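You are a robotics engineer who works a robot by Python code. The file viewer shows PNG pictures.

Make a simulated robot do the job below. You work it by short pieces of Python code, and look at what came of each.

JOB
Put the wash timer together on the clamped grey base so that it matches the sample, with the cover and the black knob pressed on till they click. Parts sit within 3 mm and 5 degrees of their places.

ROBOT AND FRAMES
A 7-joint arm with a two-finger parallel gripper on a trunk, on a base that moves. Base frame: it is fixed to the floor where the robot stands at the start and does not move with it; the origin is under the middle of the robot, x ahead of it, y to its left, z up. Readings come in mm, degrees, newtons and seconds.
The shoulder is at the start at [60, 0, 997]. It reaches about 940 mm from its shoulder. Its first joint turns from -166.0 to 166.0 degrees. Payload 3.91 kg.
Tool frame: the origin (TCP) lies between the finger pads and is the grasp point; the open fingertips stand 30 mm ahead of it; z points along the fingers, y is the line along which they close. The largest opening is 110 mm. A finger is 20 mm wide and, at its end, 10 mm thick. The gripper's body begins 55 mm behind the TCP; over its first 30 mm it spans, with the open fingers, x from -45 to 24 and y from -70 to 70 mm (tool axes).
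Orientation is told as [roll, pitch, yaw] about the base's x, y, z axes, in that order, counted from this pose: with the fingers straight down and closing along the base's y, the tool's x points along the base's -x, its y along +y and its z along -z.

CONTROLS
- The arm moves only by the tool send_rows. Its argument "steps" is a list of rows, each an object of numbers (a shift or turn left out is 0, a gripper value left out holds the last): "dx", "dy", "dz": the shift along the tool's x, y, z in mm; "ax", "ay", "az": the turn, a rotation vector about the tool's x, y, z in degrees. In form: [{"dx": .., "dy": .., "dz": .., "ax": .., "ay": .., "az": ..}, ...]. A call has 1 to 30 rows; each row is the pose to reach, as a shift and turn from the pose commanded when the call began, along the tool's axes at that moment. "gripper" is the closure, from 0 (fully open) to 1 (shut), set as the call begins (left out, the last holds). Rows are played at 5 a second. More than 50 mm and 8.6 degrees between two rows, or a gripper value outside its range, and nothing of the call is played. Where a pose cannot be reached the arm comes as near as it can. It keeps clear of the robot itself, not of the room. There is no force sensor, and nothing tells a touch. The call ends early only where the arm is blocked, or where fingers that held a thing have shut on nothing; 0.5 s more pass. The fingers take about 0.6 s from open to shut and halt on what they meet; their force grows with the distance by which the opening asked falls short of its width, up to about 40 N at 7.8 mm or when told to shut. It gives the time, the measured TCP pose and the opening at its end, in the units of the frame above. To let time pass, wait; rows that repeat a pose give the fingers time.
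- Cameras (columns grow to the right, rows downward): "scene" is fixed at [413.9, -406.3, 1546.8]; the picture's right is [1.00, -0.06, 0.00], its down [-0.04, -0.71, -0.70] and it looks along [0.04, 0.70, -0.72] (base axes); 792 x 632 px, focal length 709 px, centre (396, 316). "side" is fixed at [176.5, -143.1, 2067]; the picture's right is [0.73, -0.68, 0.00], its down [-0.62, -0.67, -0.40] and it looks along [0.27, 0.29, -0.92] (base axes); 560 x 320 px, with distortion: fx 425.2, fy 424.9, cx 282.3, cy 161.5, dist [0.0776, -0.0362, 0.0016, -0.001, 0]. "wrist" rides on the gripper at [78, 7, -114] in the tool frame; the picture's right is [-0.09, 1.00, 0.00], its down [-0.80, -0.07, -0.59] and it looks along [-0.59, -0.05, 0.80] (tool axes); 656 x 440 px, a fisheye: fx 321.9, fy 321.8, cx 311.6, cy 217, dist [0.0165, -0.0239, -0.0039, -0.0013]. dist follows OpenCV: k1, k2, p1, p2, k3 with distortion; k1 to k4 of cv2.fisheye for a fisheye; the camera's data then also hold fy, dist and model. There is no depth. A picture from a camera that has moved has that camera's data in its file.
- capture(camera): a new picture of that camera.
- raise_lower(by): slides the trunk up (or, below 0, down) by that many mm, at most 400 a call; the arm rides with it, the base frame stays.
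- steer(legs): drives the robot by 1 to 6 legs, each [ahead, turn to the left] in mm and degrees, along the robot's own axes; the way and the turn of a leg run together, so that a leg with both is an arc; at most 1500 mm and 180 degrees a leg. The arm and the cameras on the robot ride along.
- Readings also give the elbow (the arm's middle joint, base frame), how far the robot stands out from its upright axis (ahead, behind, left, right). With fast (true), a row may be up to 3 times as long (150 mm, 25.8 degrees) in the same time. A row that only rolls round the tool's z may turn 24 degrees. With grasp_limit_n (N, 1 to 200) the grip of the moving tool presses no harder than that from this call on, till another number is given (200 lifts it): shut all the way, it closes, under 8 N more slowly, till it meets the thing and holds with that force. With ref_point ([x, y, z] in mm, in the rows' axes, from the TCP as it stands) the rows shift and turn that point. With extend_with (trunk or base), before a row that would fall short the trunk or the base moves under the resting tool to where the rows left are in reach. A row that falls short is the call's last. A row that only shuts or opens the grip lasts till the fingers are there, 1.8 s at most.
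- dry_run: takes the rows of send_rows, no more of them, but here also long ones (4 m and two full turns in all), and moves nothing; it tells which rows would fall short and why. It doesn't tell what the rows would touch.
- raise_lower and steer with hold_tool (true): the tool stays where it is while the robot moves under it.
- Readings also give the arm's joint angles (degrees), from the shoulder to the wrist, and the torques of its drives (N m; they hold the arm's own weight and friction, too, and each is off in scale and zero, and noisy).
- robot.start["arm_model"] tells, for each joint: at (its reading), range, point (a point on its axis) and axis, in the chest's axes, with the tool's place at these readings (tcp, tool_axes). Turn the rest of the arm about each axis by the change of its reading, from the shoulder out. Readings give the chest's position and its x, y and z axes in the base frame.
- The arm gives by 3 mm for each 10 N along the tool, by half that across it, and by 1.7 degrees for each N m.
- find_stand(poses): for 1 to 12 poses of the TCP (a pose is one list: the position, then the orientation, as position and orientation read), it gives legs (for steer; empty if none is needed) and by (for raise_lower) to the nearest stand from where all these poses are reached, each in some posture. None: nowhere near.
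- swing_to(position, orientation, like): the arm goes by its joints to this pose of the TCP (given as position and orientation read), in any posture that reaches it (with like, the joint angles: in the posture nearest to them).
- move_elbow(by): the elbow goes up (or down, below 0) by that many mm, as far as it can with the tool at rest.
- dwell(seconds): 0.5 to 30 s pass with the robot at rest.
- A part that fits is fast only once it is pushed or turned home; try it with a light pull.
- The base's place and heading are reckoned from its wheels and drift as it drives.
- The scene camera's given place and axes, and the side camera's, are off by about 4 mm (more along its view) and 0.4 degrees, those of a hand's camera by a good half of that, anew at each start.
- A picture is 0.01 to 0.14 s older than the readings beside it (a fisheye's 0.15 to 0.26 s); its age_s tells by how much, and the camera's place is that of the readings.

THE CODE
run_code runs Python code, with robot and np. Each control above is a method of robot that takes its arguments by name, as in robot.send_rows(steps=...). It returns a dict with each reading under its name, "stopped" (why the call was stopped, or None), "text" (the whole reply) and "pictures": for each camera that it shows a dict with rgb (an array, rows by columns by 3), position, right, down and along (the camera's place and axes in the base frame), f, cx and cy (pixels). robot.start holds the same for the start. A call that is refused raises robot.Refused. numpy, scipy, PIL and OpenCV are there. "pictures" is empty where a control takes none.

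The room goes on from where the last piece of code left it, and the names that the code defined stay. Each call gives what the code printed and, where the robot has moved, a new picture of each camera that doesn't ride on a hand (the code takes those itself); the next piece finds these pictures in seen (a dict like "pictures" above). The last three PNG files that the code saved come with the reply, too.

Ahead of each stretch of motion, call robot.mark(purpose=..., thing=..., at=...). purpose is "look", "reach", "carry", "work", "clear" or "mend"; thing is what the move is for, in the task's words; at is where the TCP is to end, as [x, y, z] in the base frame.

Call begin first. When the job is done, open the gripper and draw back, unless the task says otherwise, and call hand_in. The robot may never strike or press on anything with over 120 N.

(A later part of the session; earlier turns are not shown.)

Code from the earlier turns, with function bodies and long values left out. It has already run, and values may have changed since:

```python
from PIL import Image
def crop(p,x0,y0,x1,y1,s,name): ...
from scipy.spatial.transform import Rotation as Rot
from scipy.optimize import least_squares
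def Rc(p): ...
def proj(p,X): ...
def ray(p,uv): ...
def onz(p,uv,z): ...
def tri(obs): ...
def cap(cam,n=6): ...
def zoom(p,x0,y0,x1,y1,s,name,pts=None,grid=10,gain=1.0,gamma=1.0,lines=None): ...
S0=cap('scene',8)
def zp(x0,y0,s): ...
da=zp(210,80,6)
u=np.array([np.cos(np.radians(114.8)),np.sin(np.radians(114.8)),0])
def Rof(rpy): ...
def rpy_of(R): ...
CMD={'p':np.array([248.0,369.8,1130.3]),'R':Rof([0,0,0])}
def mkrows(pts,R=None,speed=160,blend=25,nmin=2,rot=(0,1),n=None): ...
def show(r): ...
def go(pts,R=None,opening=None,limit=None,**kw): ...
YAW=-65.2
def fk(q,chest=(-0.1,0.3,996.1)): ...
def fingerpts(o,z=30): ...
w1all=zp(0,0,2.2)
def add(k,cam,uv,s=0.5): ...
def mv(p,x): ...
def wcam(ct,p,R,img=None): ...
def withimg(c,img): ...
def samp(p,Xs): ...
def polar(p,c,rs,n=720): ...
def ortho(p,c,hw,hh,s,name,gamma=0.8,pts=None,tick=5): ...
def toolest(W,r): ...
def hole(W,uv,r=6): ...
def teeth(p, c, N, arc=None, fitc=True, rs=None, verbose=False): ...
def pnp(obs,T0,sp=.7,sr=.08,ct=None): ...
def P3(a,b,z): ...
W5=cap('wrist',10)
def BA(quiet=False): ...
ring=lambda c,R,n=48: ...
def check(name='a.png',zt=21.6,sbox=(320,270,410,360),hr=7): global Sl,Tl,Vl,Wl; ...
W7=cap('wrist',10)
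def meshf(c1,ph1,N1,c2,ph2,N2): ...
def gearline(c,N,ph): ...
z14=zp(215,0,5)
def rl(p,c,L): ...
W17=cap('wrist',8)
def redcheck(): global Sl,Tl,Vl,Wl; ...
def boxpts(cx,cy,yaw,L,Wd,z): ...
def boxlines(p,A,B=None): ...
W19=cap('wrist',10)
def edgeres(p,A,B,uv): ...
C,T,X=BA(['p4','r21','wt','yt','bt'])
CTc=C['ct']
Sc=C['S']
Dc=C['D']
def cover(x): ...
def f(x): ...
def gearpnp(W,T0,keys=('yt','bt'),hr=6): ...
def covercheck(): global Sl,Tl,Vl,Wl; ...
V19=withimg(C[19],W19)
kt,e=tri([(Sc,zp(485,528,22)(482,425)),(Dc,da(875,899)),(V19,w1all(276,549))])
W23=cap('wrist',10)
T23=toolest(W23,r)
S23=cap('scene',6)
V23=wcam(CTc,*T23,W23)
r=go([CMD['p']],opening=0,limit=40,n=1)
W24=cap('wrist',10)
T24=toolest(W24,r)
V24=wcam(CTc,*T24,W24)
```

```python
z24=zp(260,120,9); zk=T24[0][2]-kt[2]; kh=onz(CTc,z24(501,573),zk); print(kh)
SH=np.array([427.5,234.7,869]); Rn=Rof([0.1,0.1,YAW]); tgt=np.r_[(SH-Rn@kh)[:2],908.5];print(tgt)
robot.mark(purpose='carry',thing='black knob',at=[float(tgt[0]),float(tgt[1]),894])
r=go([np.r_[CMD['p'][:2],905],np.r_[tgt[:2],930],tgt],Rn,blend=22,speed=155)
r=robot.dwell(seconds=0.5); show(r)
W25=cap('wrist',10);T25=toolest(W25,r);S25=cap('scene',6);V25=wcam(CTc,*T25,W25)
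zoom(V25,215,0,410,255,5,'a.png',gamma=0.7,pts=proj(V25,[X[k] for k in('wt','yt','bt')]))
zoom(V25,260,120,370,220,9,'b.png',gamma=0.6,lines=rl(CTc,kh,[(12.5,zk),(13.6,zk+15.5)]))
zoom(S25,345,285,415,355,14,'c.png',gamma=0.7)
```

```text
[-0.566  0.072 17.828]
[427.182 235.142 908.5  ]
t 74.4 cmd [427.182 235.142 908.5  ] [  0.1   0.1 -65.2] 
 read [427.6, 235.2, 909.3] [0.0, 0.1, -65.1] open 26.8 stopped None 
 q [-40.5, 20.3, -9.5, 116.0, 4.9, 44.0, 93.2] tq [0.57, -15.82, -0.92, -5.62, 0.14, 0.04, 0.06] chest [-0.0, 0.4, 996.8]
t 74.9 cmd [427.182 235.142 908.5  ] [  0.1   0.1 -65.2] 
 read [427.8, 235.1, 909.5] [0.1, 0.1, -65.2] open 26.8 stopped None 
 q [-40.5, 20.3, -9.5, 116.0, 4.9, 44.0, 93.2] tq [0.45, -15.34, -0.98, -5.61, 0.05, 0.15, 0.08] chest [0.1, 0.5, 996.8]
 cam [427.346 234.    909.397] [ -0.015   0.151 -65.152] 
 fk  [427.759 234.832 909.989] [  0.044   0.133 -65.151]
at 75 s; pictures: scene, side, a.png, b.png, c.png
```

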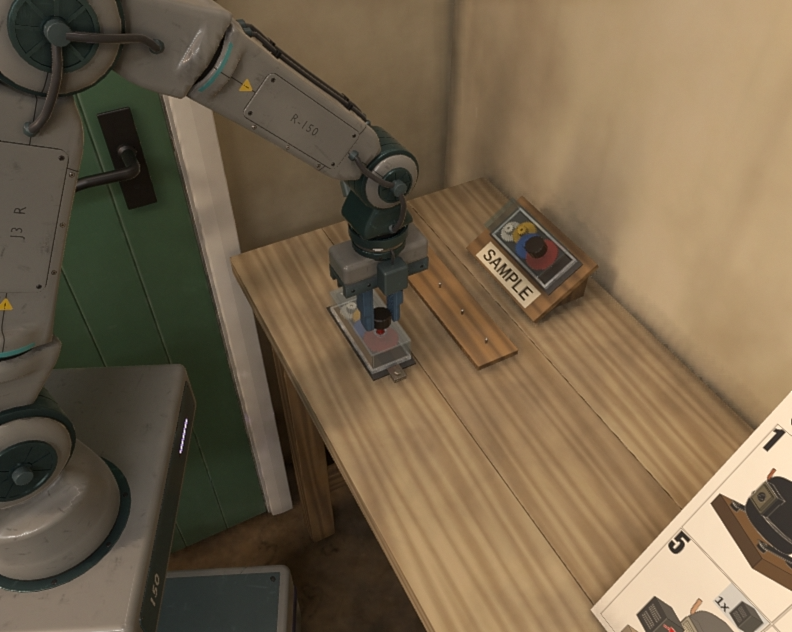

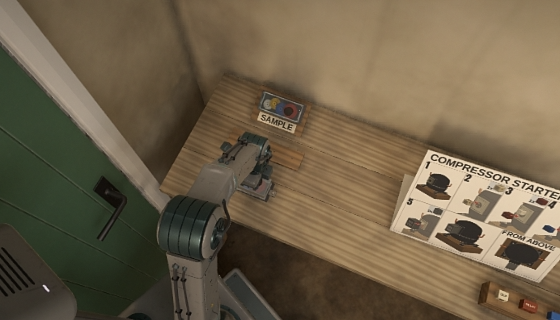

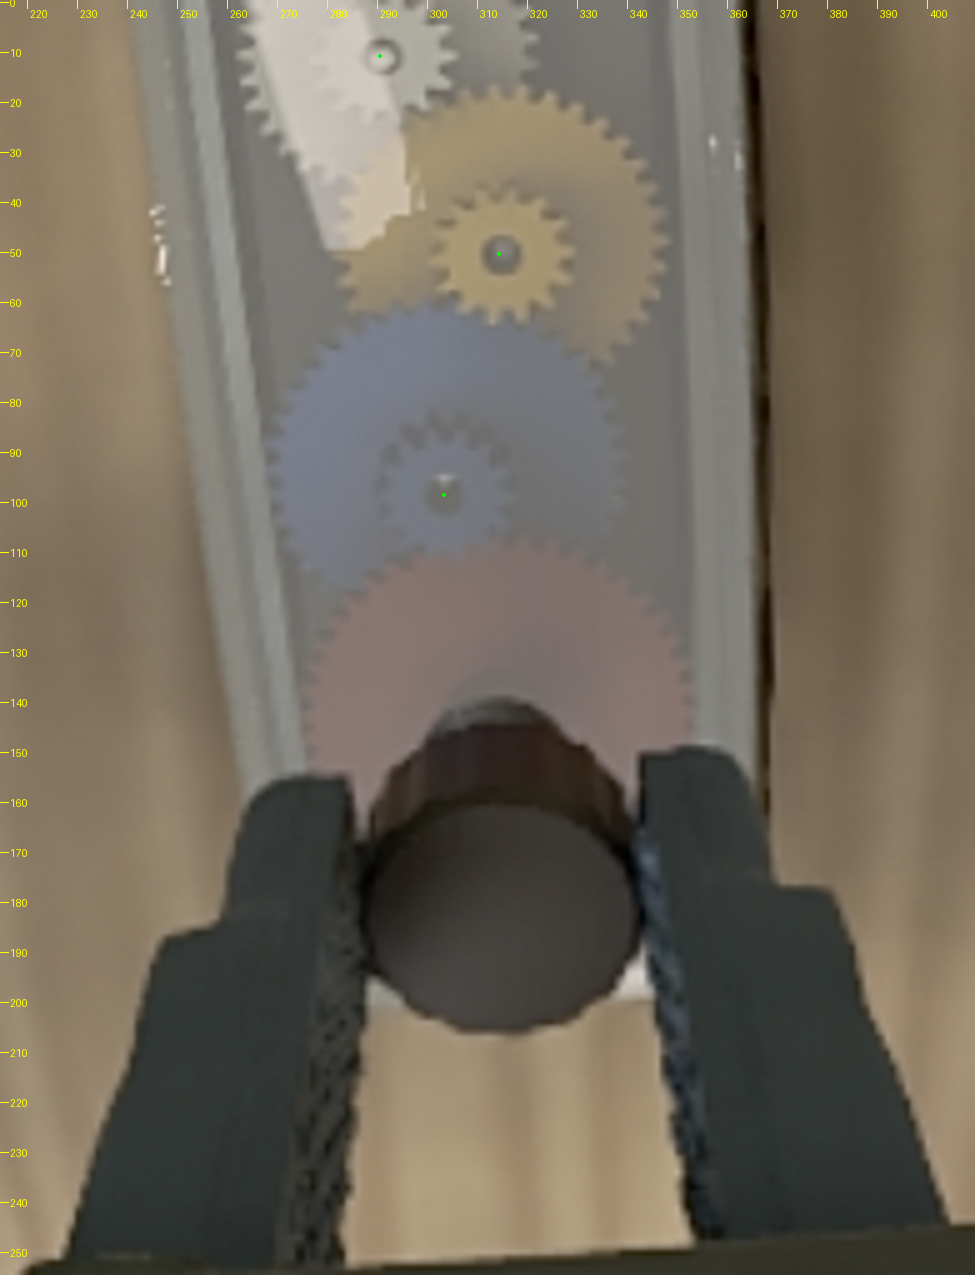

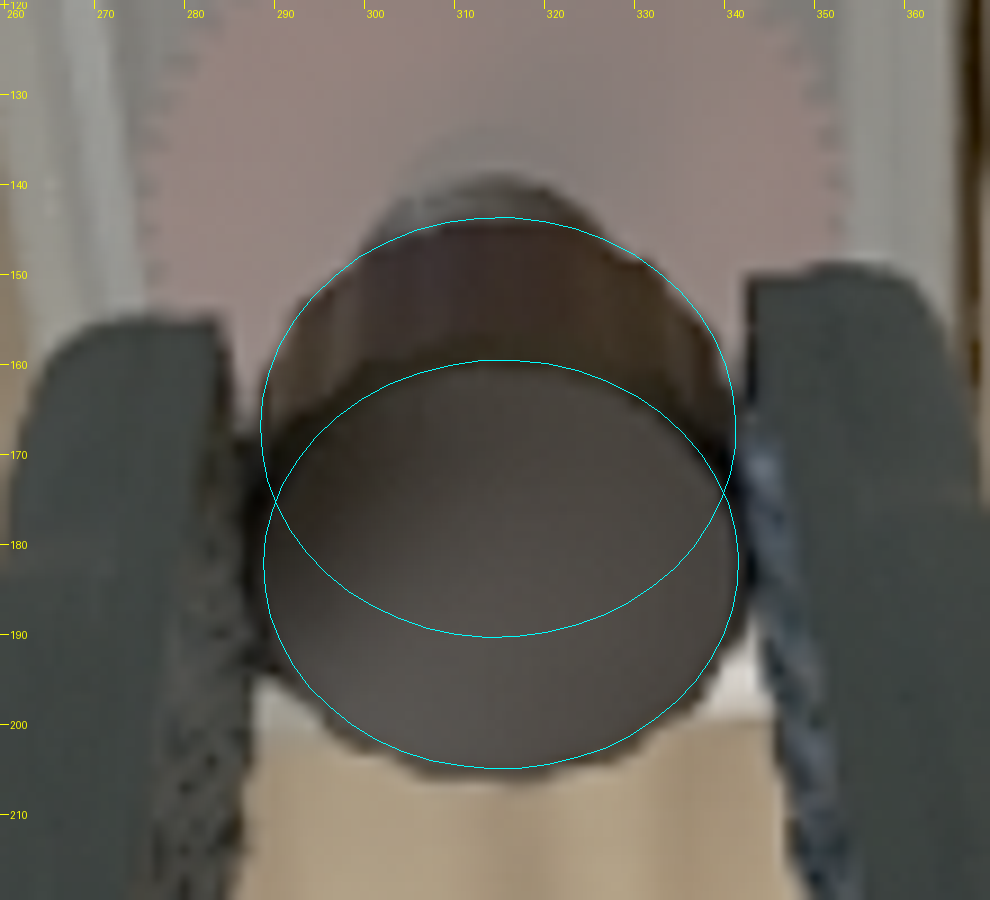

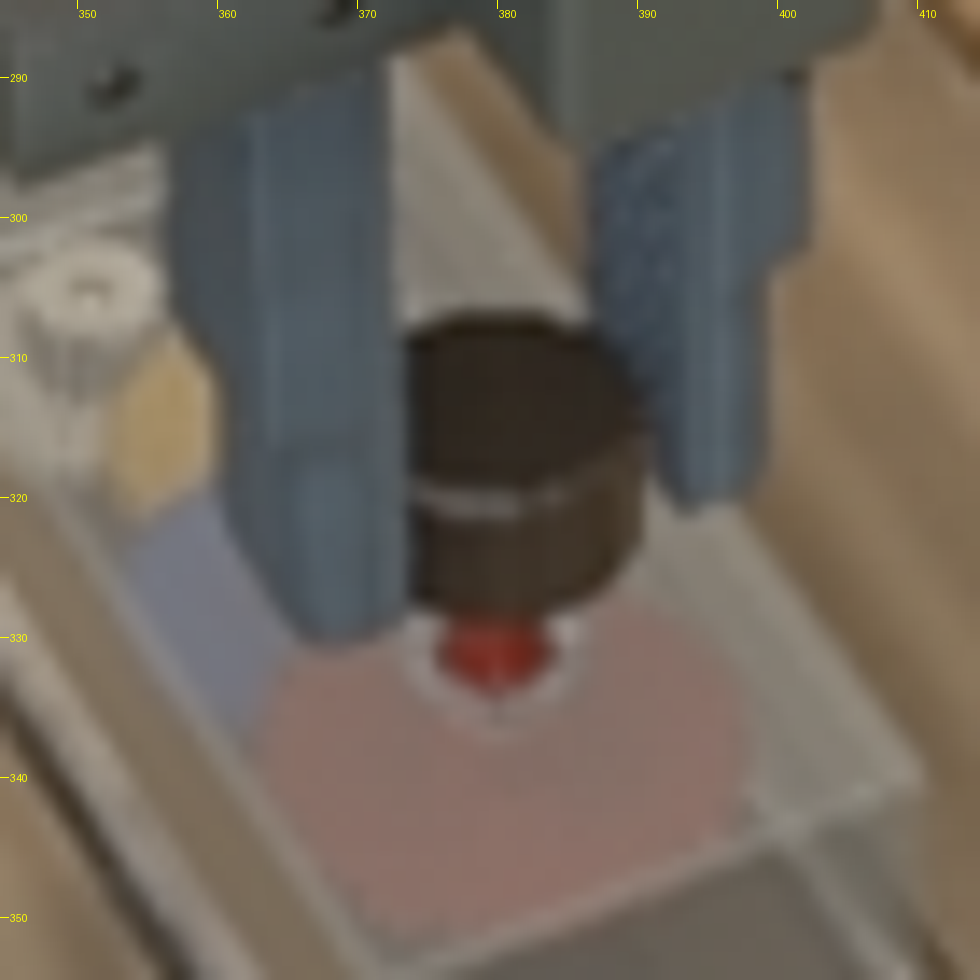

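```python
T25=pnp([(X['wt'],z14(382,57),.25),(X['yt'],z14(501,255),.2),(X['bt'],z14(445,494),.3)],T25,sp=.4);V25=wcam(CTc,*T25,W25)
g=T25[0]+T25[1]@kh;print(T25[0],g,SH-g)
print(tri([(V25,z24(501,572)),(Sc,zp(345,285,14)(500,405))]))
zoom(S25,345,285,415,355,14,'c.png',gamma=0.7,lines=rl(Sc,g,[(13.4,g[2]-.5),(13.5,g[2]-15.5)])+rl(Sc,SH,[(9,859.4)]))
zoom(Sl,365,315,395,345,28,'b.png',gamma=0.7,lines=rl(Sc,SH,[(9,859.4),(2.5,869),(3.5,866)]))
```

```text
pnp [-0.14   0.03   0.174  0.007  0.011  0.01 ] res [-0.1 -0.5 -0.2 -0.2  0.3  1.2]
[427.494 234.674 909.803] [427.789 234.235 891.973] [ -0.289   0.465 -22.973]
(array([427.899, 234.546, 892.421]), [array([0.5, 0.1]), array([-0.1,  0. ])])
at 75 s; pictures: c.png, b.png
```

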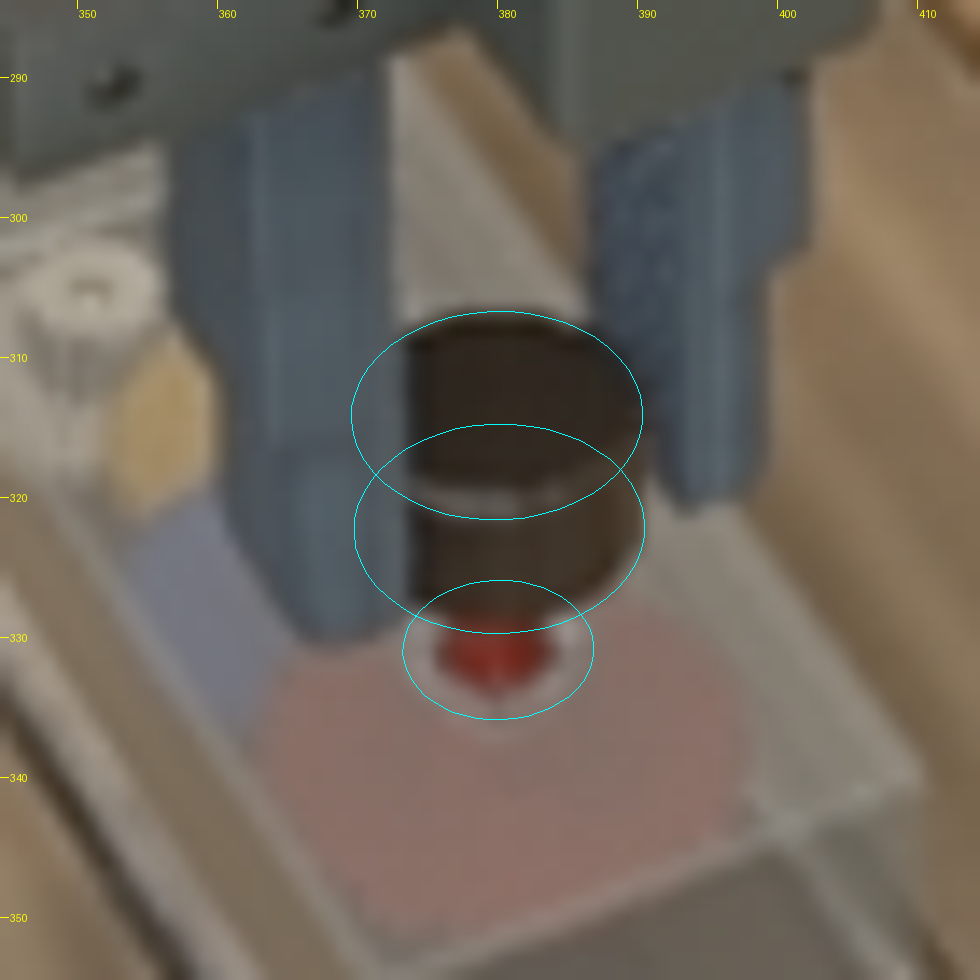

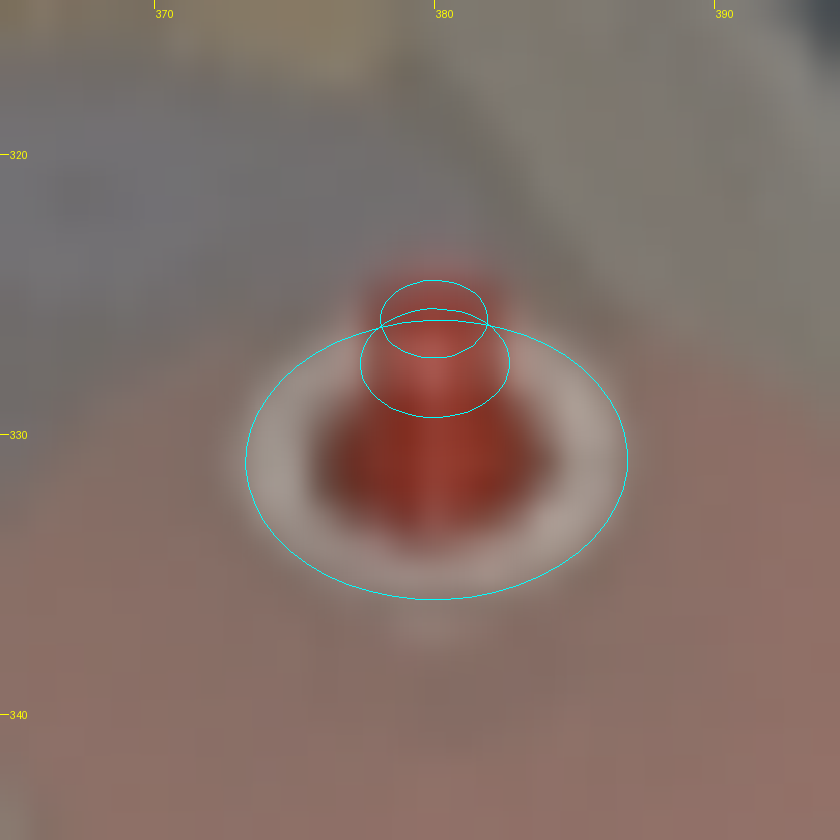

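```python
def knobcheck():
    global Wl,Tl,Vl,Sl
    Wl=cap('wrist',10);Tl=toolest(Wl,r);Sl=cap('scene',6)
    print(' mean',Tl[0]);Tl=gearpnp(Wl,Tl,keys=('yt',),hr=7);print(Tl[0],rpy_of(Tl[1]))
    Vl=wcam(CTc,*Tl,Wl); g=Tl[0]+Tl[1]@kh; print('knob top',g,'yellow bore px',hole(Wl,proj(Vl,X['yt'])[0],7),'blue',hole(Wl,proj(Vl,X['bt'])[0],7))
    zoom(Vl,240,30,390,230,5,'a.png',gamma=0.7,lines=rl(CTc,kh,[(12.5,zk),(13.6,zk+15.5)]),pts=proj(Vl,[X[k] for k in('wt','yt','bt')]))
    zoom(Sl,345,285,415,355,14,'c.png',gamma=0.7)
r=go([[427.0,235.15,904],[427.0,235.15,891]],speed=16,blend=2)
knobcheck()
```

```text
t 76.8 cmd [427.   235.15 891.  ] [  0.1   0.1 -65.2] 
 read [425.6, 235.7, 895.1] [0.1, 0.1, -65.2] open 26.8 stopped None 
 q [-40.4, 21.9, -9.2, 116.7, 5.3, 41.6, 93.0] tq [0.43, -12.12, -0.28, -4.53, 0.15, -0.01, 0.01] chest [-0.6, -0.1, 996.8]
 cam [426.485 234.372 893.347] [  0.009   0.111 -65.103] 
 fk  [426.891 235.736 894.577] [  0.162   0.125 -65.11 ]
 mean [426.325 235.269 894.341]
pnp [ 0.333  0.189 -0.005  0.004 -0.006 -0.008] res [ 0.1 -0. ]
[426.658 235.459 894.336] [  0.097   0.113 -65.146]
knob top [426.974 235.02  876.507] yellow bore px [315.91   56.119] blue [303.935 108.537]
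at 77 s; pictures: scene, side, a.png, c.png
```

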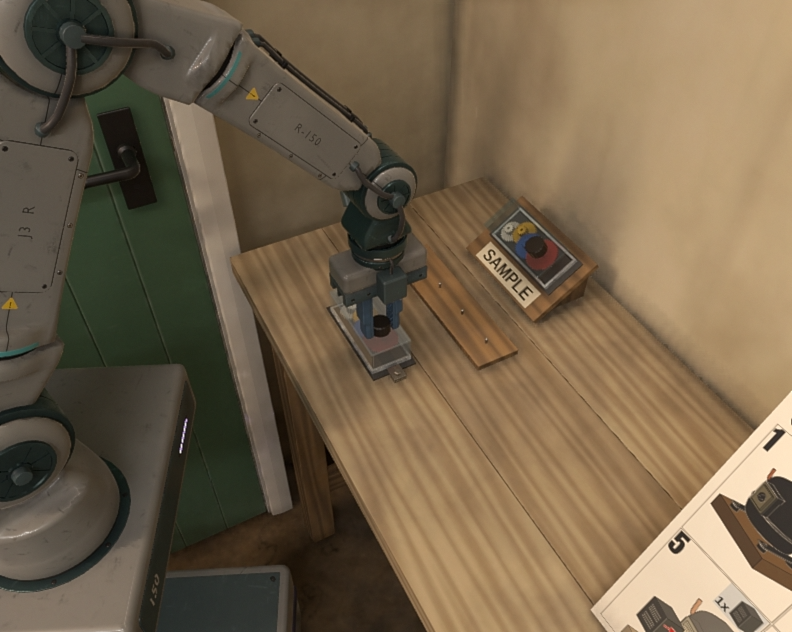

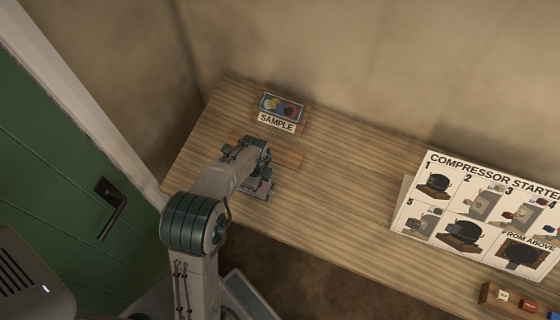

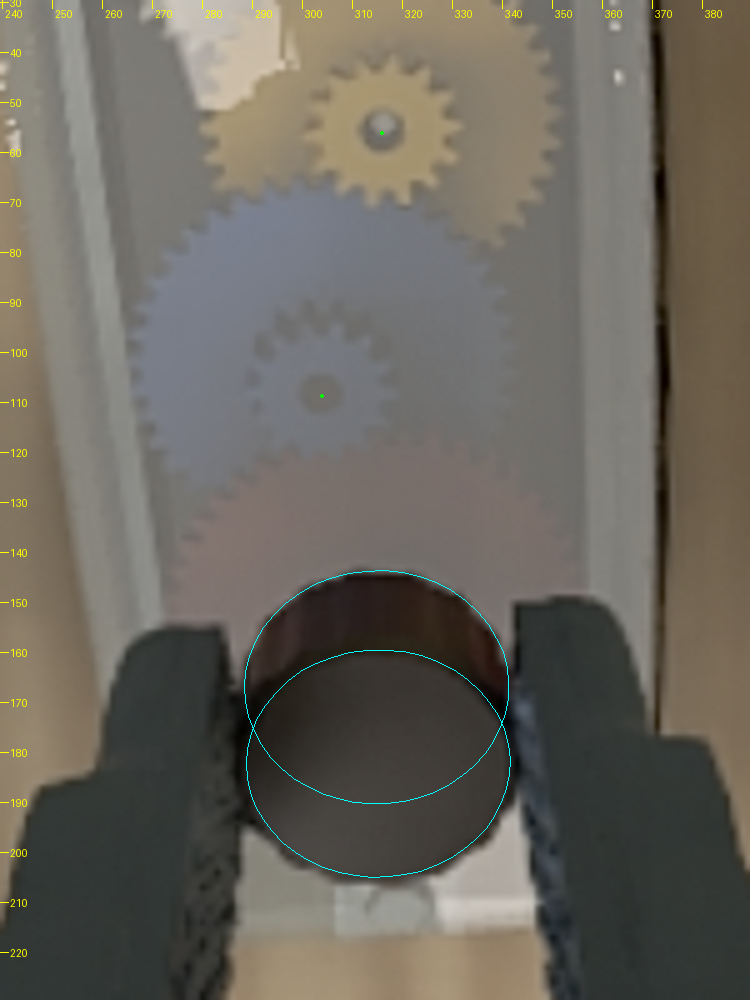

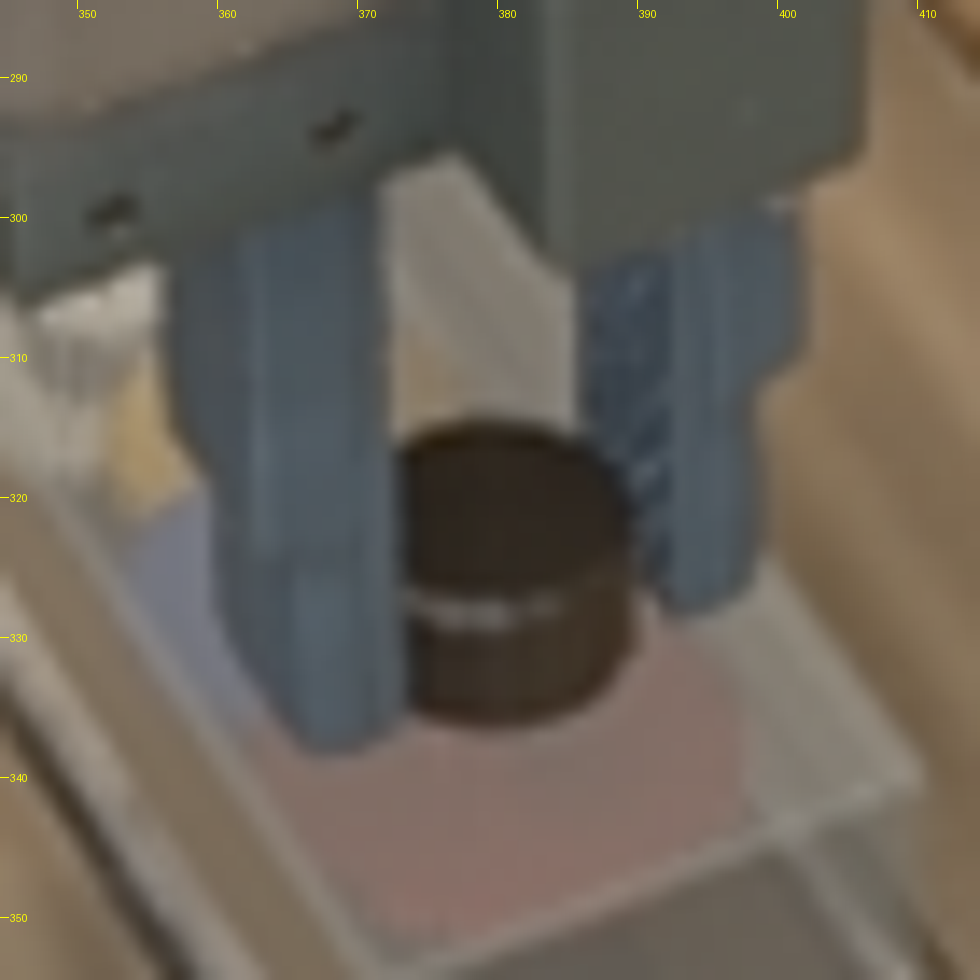

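```python
robot.mark(purpose='work',thing='black knob',at=[427,235.2,893.5])
r=go([[427.2,235.1,882.5]],speed=14)
knobcheck(); zp_=Tl[0][2]
r=go([[427.1,235.15,zp_+2.3]],speed=20)
knobcheck()
```

```text
t 77.8 cmd [427.2 235.1 882.5] [  0.1   0.1 -65.2] 
 read [427.4, 235.8, 894.0] [0.3, 0.1, -65.1] open 26.8 stopped None 
 q [-40.4, 22.1, -9.2, 116.7, 5.3, 41.3, 93.0] tq [-0.94, -5.24, 0.42, -0.22, 0.24, -0.27, 0.17] chest [-1.4, -1.3, 997.2]
 cam [427.486 235.535 893.296] [  0.327   0.122 -65.154] 
 fk  [426.766 234.805 893.468] [  0.268   0.088 -65.11 ]
 mean [427.217 235.38  893.588]
pnp [-0.416  0.097 -0.032  0.001  0.006  0.007] res [-0.1 -0.1]
[426.801 235.477 893.556] [  0.293   0.107 -65.115]
knob top [427.173 235.063 875.727] yellow bore px [315.415  56.292] blue [303.432 108.857]
t 79.3 cmd [427.1   235.15  895.856] [  0.1   0.1 -65.2] 
 read [426.1, 234.5, 898.1] [0.0, 0.1, -65.1] open 26.8 stopped None 
 q [-40.4, 21.4, -9.3, 116.7, 5.2, 42.2, 93.0] tq [0.23, -15.29, -0.97, -5.46, 0.04, 0.01, 0.15] chest [1.3, 1.8, 995.6]
 cam [426.714 234.601 897.524] [ -0.1     0.211 -65.016] 
 fk  [428.097 236.344 897.181] [  0.058   0.125 -65.128]
 mean [426.97  235.148 897.602]
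pnp [-0.962  0.035 -0.032  0.     0.01   0.01 ] res [-0.2 -0.1]
[426.008 235.183 897.569] [ -0.023   0.15  -65.071]
knob top [426.286 234.74  879.74 ] yellow bore px [317.666  55.25 ] blue [305.82  106.389]
at 79 s; pictures: scene, side, a.png, c.png
```

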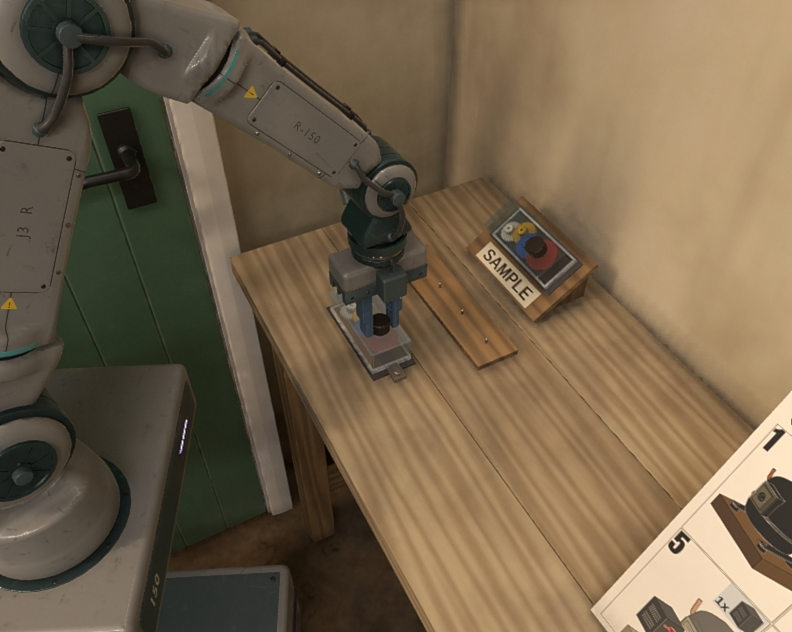

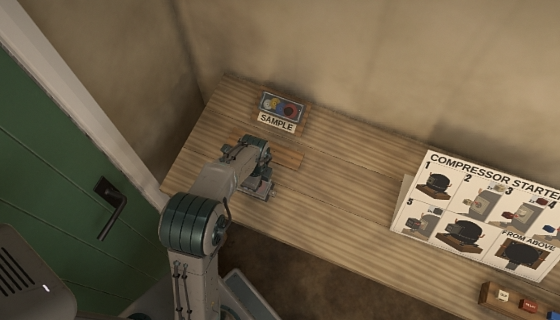

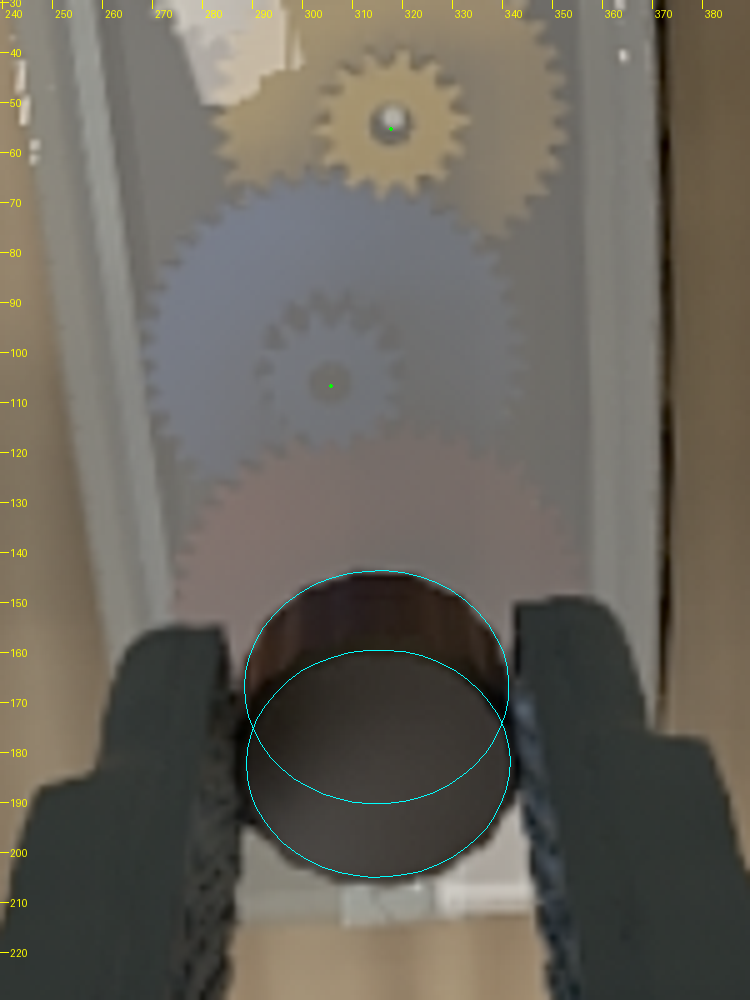

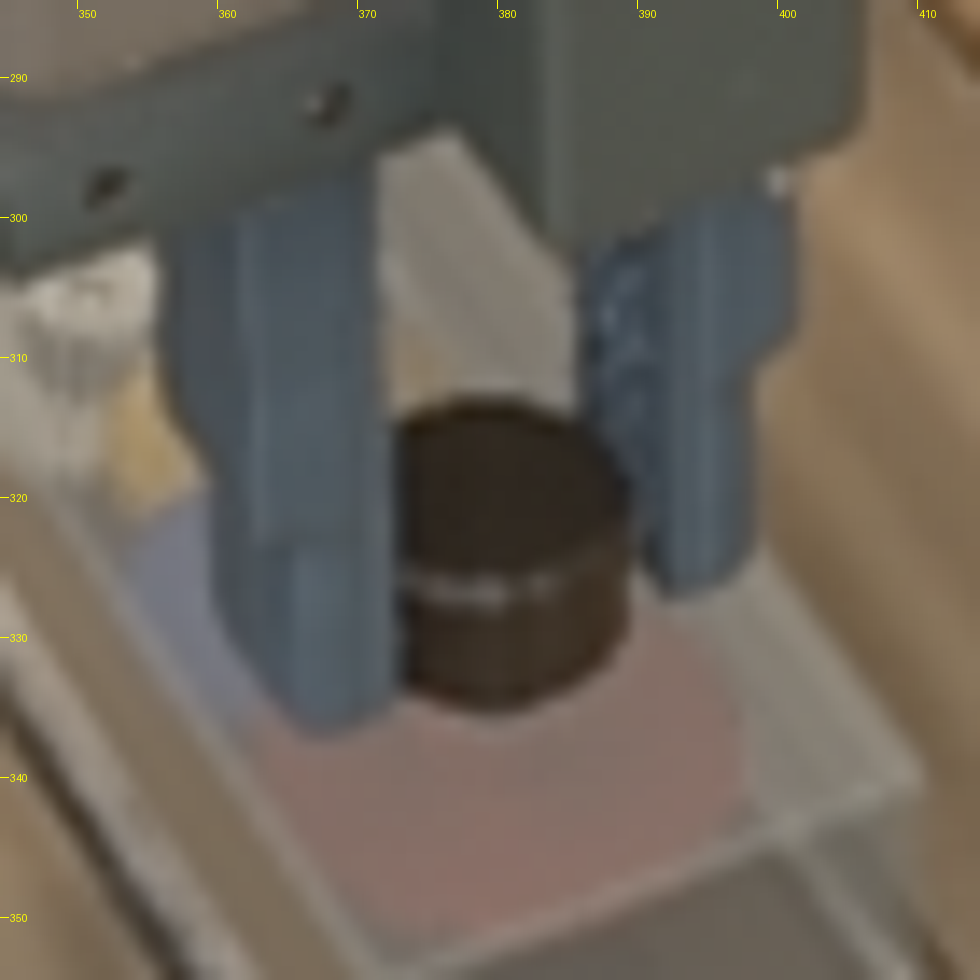

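```python
print(r['text'])
Wn=cap('wrist',10);Sn=cap('scene',10); print(Wn['position'],Wl['position'],hole(Wn,(305.8,106.4),7))
for V in(V25,Vl):
    print('red',teeth(V,np.r_[SH[:2],846.6],46,arc=[(20,105),(140,215)]),'blue',teeth(V,X['bt']-[0,0,10.2],40,arc=[(-10,65),(125,250)]),'yellow',teeth(V,X['yt']-[0,0,10.2],36,arc=[(-40,125)]))
def redness(p): 
    a=p['f32']; return {'f32':np.repeat(np.clip((a[...,0]/a[...,1]-1.0)*500,0,255)[...,None],3,-1)}
zoom(redness(S25),355,315,405,360,12,'a.png');zoom(redness(Sn),355,315,405,360,12,'b.png')
k=(S25['f32'][380:420,300:500].mean((0,1))/Sn['f32'][380:420,300:500].mean((0,1)))
zoom({'f32':128+4*(Sn['f32']*k-S25['f32'])},325,285,425,385,10,'c.png')
```

```text
t: 79.3
position: [426.1, 234.5, 898.1]
orientation: [0.0, 0.1, -65.1]
opening: 26.8
joint angles: [-40.4, 21.4, -9.3, 116.7, 5.2, 42.2, 93.0]
joint torques: [0.23, -15.29, -0.97, -5.46, 0.04, 0.01, 0.15]
elbow: [194.9, 110.0, 1334.9]
joints allow a turn about the tool's z of: [130.0, -330.0]
trunk travel left (down, up): [-442.0, 168.0]
robot x, y, heading: [1.1, 1.5, -0.3]
stands out: [488.0, 250.0, 334.0, 258.0]
chest position: [1.3, 1.8, 995.6]
chest axes: [[1.0, 0.0001, -0.0001], [-0.0001, 1.0, -0.0002], [0.0001, 0.0002, 1.0]]
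[ 400.3  308.1 1012.1] [ 400.3  308.1 1012.1] [305.824 106.42 ]
red (array([427.647, 234.364, 846.6  ]), np.float64(1.2857794330845373), np.float64(0.18668281351761848)) blue (array([411.866, 260.019, 841.317]), np.float64(8.864791572009008), np.float64(0.2848929624369428)) yellow (array([408.698, 286.732, 836.356]), np.float64(2.831410015843012), np.float64(0.0726311361625906))
red (array([427.658, 235.098, 846.6  ]), np.float64(2.8826641495550214), np.float64(0.6305531158219514)) blue (array([411.62 , 260.422, 841.317]), np.float64(8.939329323324944), np.float64(0.22345435720643597)) yellow (array([408.513, 287.179, 836.356]), np.float64(2.9018834044422235), np.float64(0.09608471343817229))
code59:7: RuntimeWarning: divide by zero encountered in divide
  a=p['f32']; return {'f32':np.repeat(np.clip((a[...,0]/a[...,1]-1.0)*500,0,255)[...,None],3,-1)}
at 79 s; pictures: a.png, b.png, c.png
```

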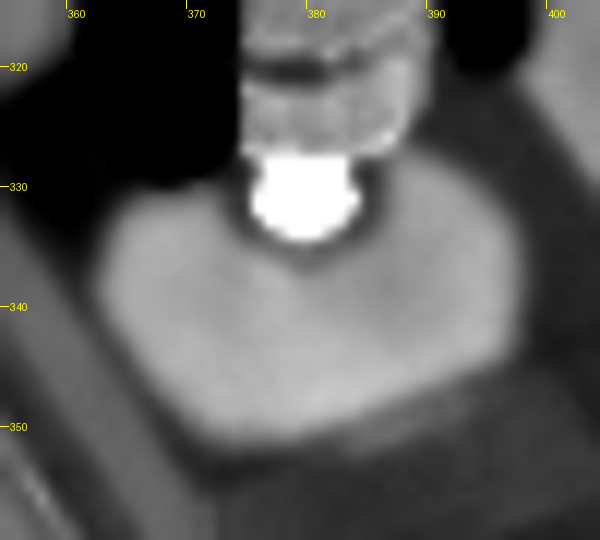

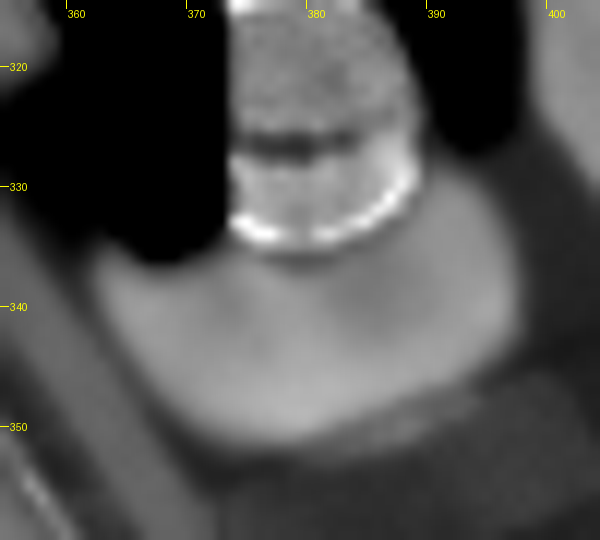

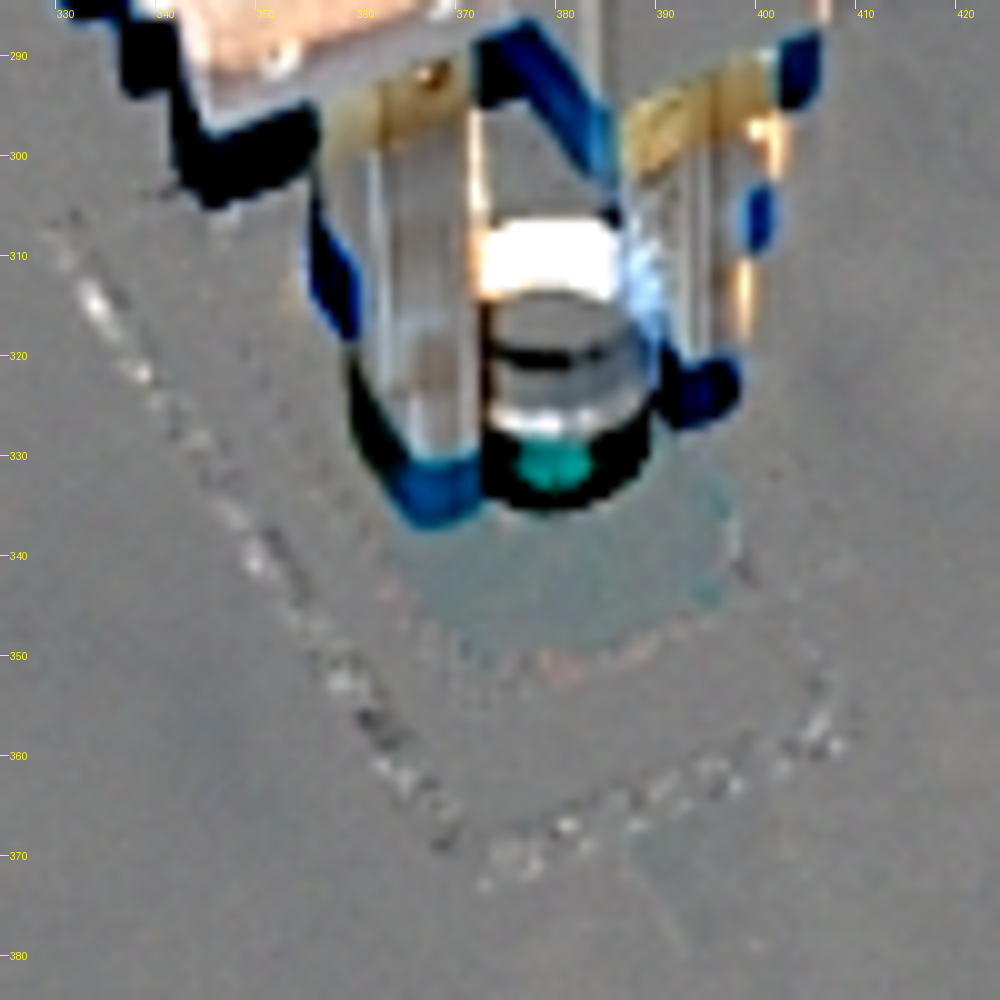

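```python
zoom(W7,520,0,656,170,7,'a.png',gamma=0.7)
zoom(W17,510,20,656,290,4.5,'b.png',gamma=0.7)
zoom(W5,540,100,656,340,5,'c.png',gamma=0.7)
```

```text
at 79 s; pictures: a.png, b.png, c.png
```

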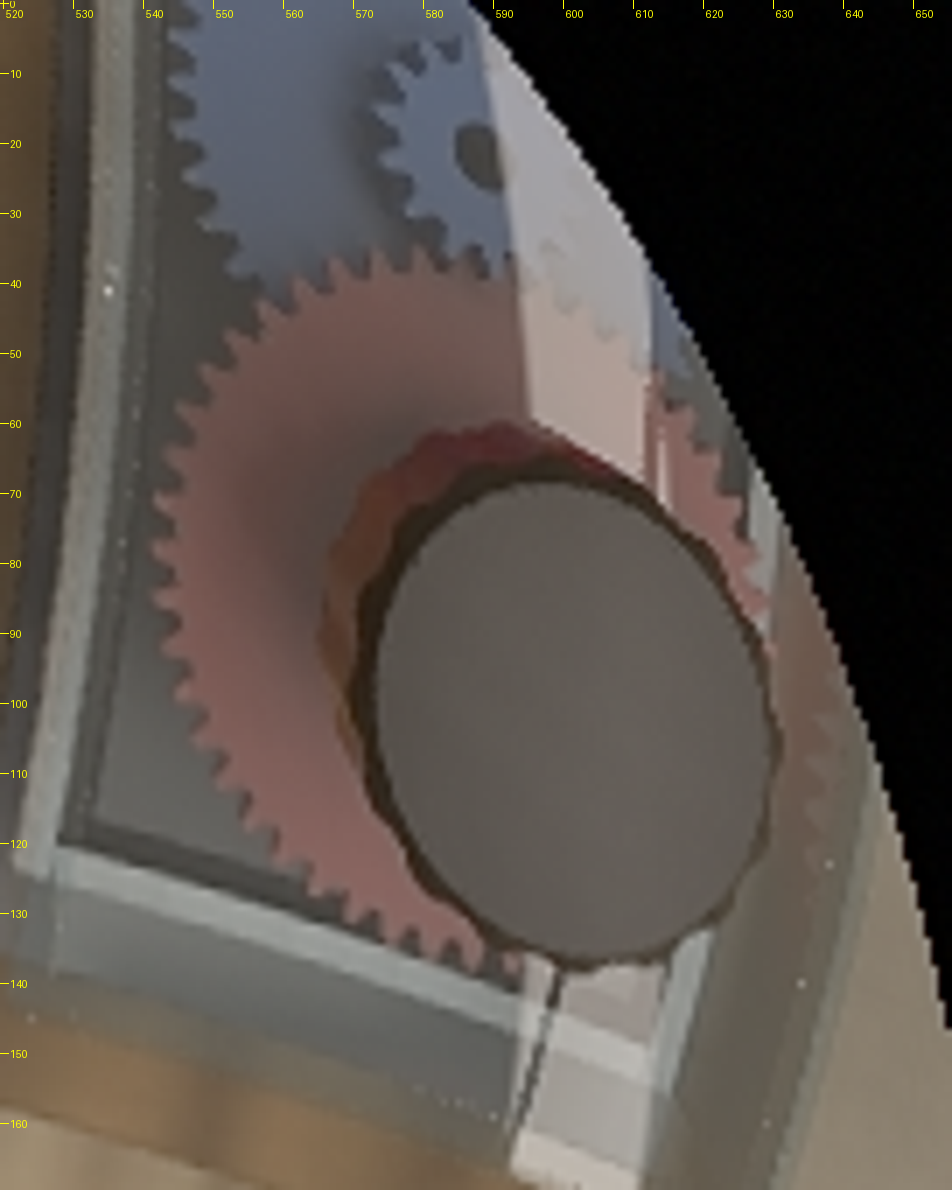

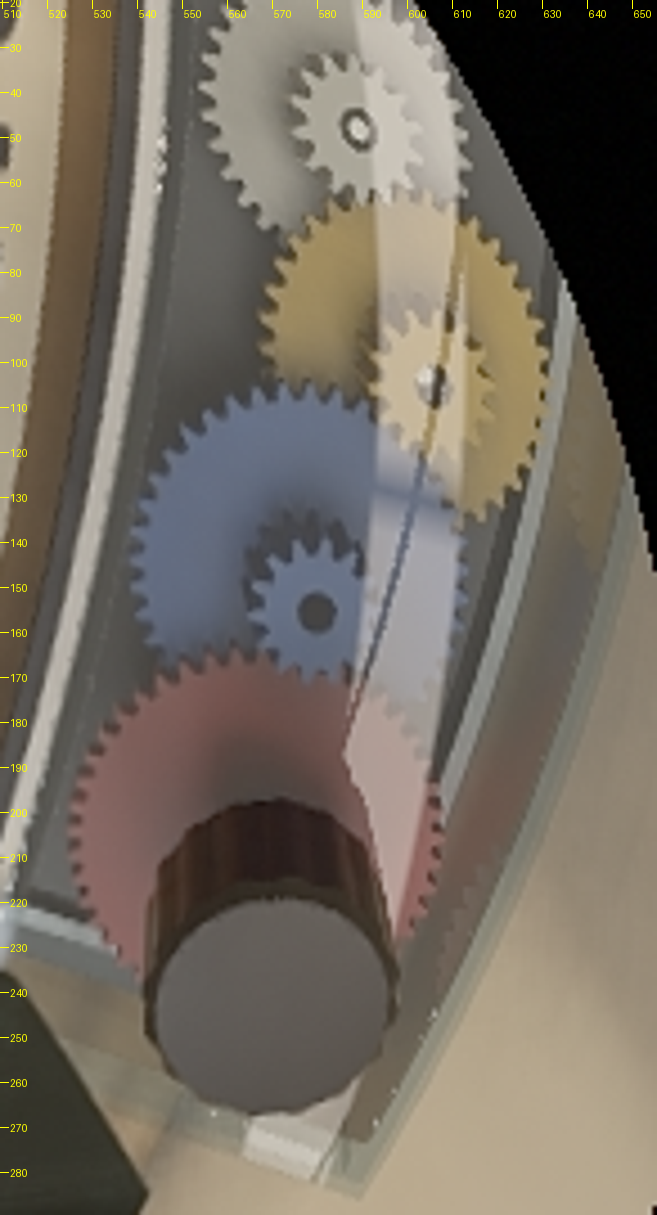

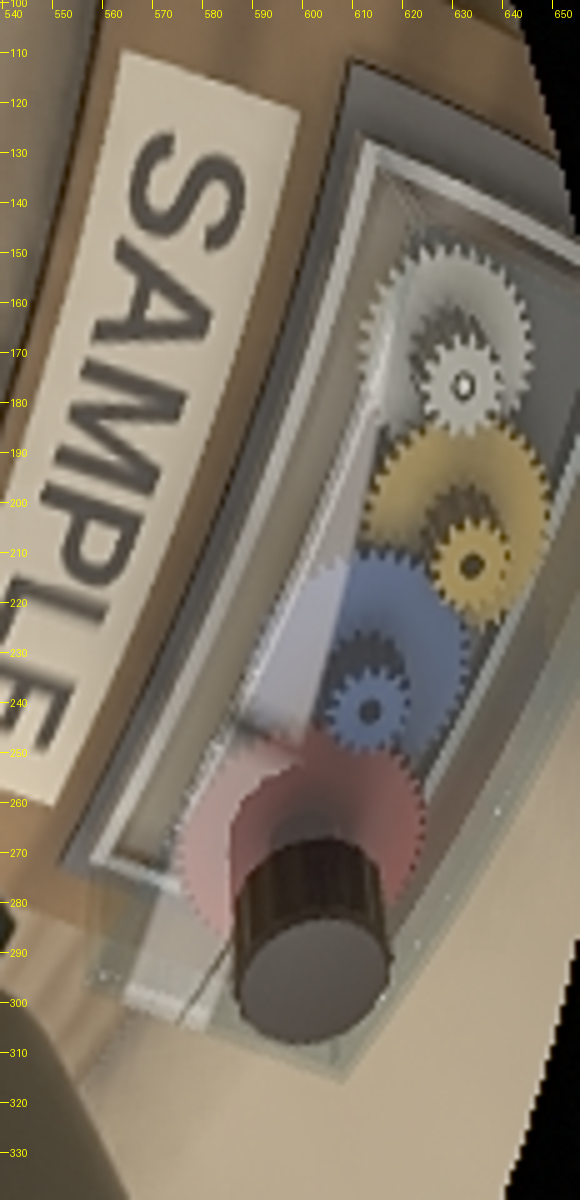

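```python
a7=zp(520,0,7);a17=zp(510,20,4.5);a5=zp(540,100,5);a1=zp(450,60,6);aS=zp(480,195,10)
M={'w':np.r_[X['p1'][:2]+[0,.3],X['wt'][2]],'y':np.r_[X['p2'][:2],X['yt'][2]],'b':np.r_[X['p3'][:2],X['bt'][2]],'NW':X['bNW'],'NE':X['bNE'],'SW':X['bSW'],'SE':X['bSE']}
for k in('NW','NE','SW','SE'): M[k]=np.r_[M[k][:2],820.4]
SO=[(17,'w',a17(357,129)),(17,'y',a17(433,386)),(17,'b',a17(317,612)),(7,'b',a7(485,157)),(5,'w',a5(463,386)),(5,'y',a5(471,565)),(5,'b',a5(370,711)),(5,'NW',a5(351,60)),(5,'SW',a5(60,863)),
(1,'w',a1(350,438)),(1,'y',a1(403,678)),(1,'b',a1(269,879)),(1,'NW',a1(176,52)),(1,'NE',a1(724,190)),(2,'w',w1all(1246,392)),(2,'y',w1all(1257,500)),(2,'b',w1all(1188,585)),(2,'NW',w1all(1170,199)),(2,'NE',w1all(1394,281)),
('S','w',aS(285,330)),('S','y',aS(416,348)),('S','SE',aS(1031,692)),('S','SW',aS(685,1005))]
KE=[(7,a7(*q)) for q in((375,680),(545,482),(772,730),(600,958),(420,545),(730,595),(715,905),(430,865))]+[(17,a17(*q)) for q in((156,1010),(280,898),(389,995),(262,1112),(200,925),(350,1080))]+[(5,a5(*q)) for q in((238,990),(320,920),(388,968),(302,1042))]
c0=np.r_[X['p4'][:2],850]
def f(x):
    R=Rot.from_rotvec(x[3:6],degrees=True).as_matrix(); F=lambda P:R@(P-c0)+x[:3]
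    r_=[proj(C[c],F(M[k]))[0]-uv for c,k,uv in SO]; K=F(np.array(x[6:9])); n=R[:,2]
    for c,uv in KE:
        d=ray(C[c],uv);p=C[c]['position'];q=p+d*((K-p)@n)/(d@n); r_.append([(np.linalg.norm(q-K)-x[9])*2])
    return np.concatenate(r_)
s=least_squares(f,np.r_[P3(50,730,880),u*30*1,427.2,234.6,875,12.2],loss='soft_l1');
s2=least_squares(f,np.r_[P3(50,730,880),u*-30,427.2,234.6,875,12.2],loss='soft_l1'); s=s if s.cost<s2.cost else s2
print(s.x,s.fun.round(1),np.sqrt(np.diag(np.linalg.inv(s.jac.T@s.jac)))*.4)
```

```text
[657.328 339.926 894.178  14.599 -30.998   0.051 426.795 234.493 877.354
  12.699] [ 1.5  0.4  1.   1.   0.7  0.6 -0.6 -0.1 -0.2 -0.3 -0.3  0.  -0.5 -0.3
 -0.1 -0.1 -0.5  0.  -0.1 -0.2 -0.4  0.2 -0.   0.  -0.2 -0.3  0.1 -0.1
 -0.2 -0.5 -0.5  0.3  0.1 -0.5 -0.3 -0.4  0.5 -0.4  0.2 -0.1  0.3  0.
  0.2 -0.   0.1 -0.3 -0.4 -0.4  0.8  0.3 -0.3  0.8  0.3  0.   0.6  0.
 -1.1 -0.8  0.8 -1.5  0.4 -1.4  1.  -0.1] [0.203 0.078 0.2   0.201 0.3   0.135 0.249 0.178 0.375 0.069]
at 79 s; pictures: none, as the robot has not moved
```

```python
def redteeth(V,c,arc=((10,100),(142,215))):
    q=dict(V); a=V['f32']; ch=(a[...,0]-a[...,1])/(a.sum(-1)+1)*600; q['f32']=np.stack([ch,ch,ch],-1); return teeth(q,c,46,arc=list(arc))
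Tl2=pnp([(X['yt'],zp(240,30,5)(391,124),.2),(X['bt'],zp(240,30,5)(330,384),.2)],Tl,sp=.5);Vl2=wcam(CTc,*Tl2,Wn);print(Tl2[0])
ims=[]
for V in(V25,Vl2):
    print(redteeth(V,np.r_[SH[:2],846.6]))
    q=dict(V);q['f32']=(V['f32']-70)*4
    ims.append(np.array(ortho(q,np.r_[SH[:2],846.6]+10*u,28,20,16,None,gamma=1,pts=gearline(np.r_[SH[:2],846.6],46,1.3)[1::4]*.5+gearline(np.r_[SH[:2],846.6],46,1.3)[2::4]*.5)))
Image.fromarray(np.vstack(ims)).save('a.png')
```

```text
pnp [ 0.171 -0.367 -0.268 -0.011 -0.003  0.009] res [-0.5  1.   0.6 -0.8]
[426.179 234.816 897.301]
(array([427.204, 234.303, 846.6  ]), np.float64(0.3260268470435906), np.float64(0.5912849626411795))
(array([427.586, 234.391, 846.6  ]), np.float64(2.370041977511243), np.float64(0.9843117686360441))
at 79 s; pictures: a.png
```

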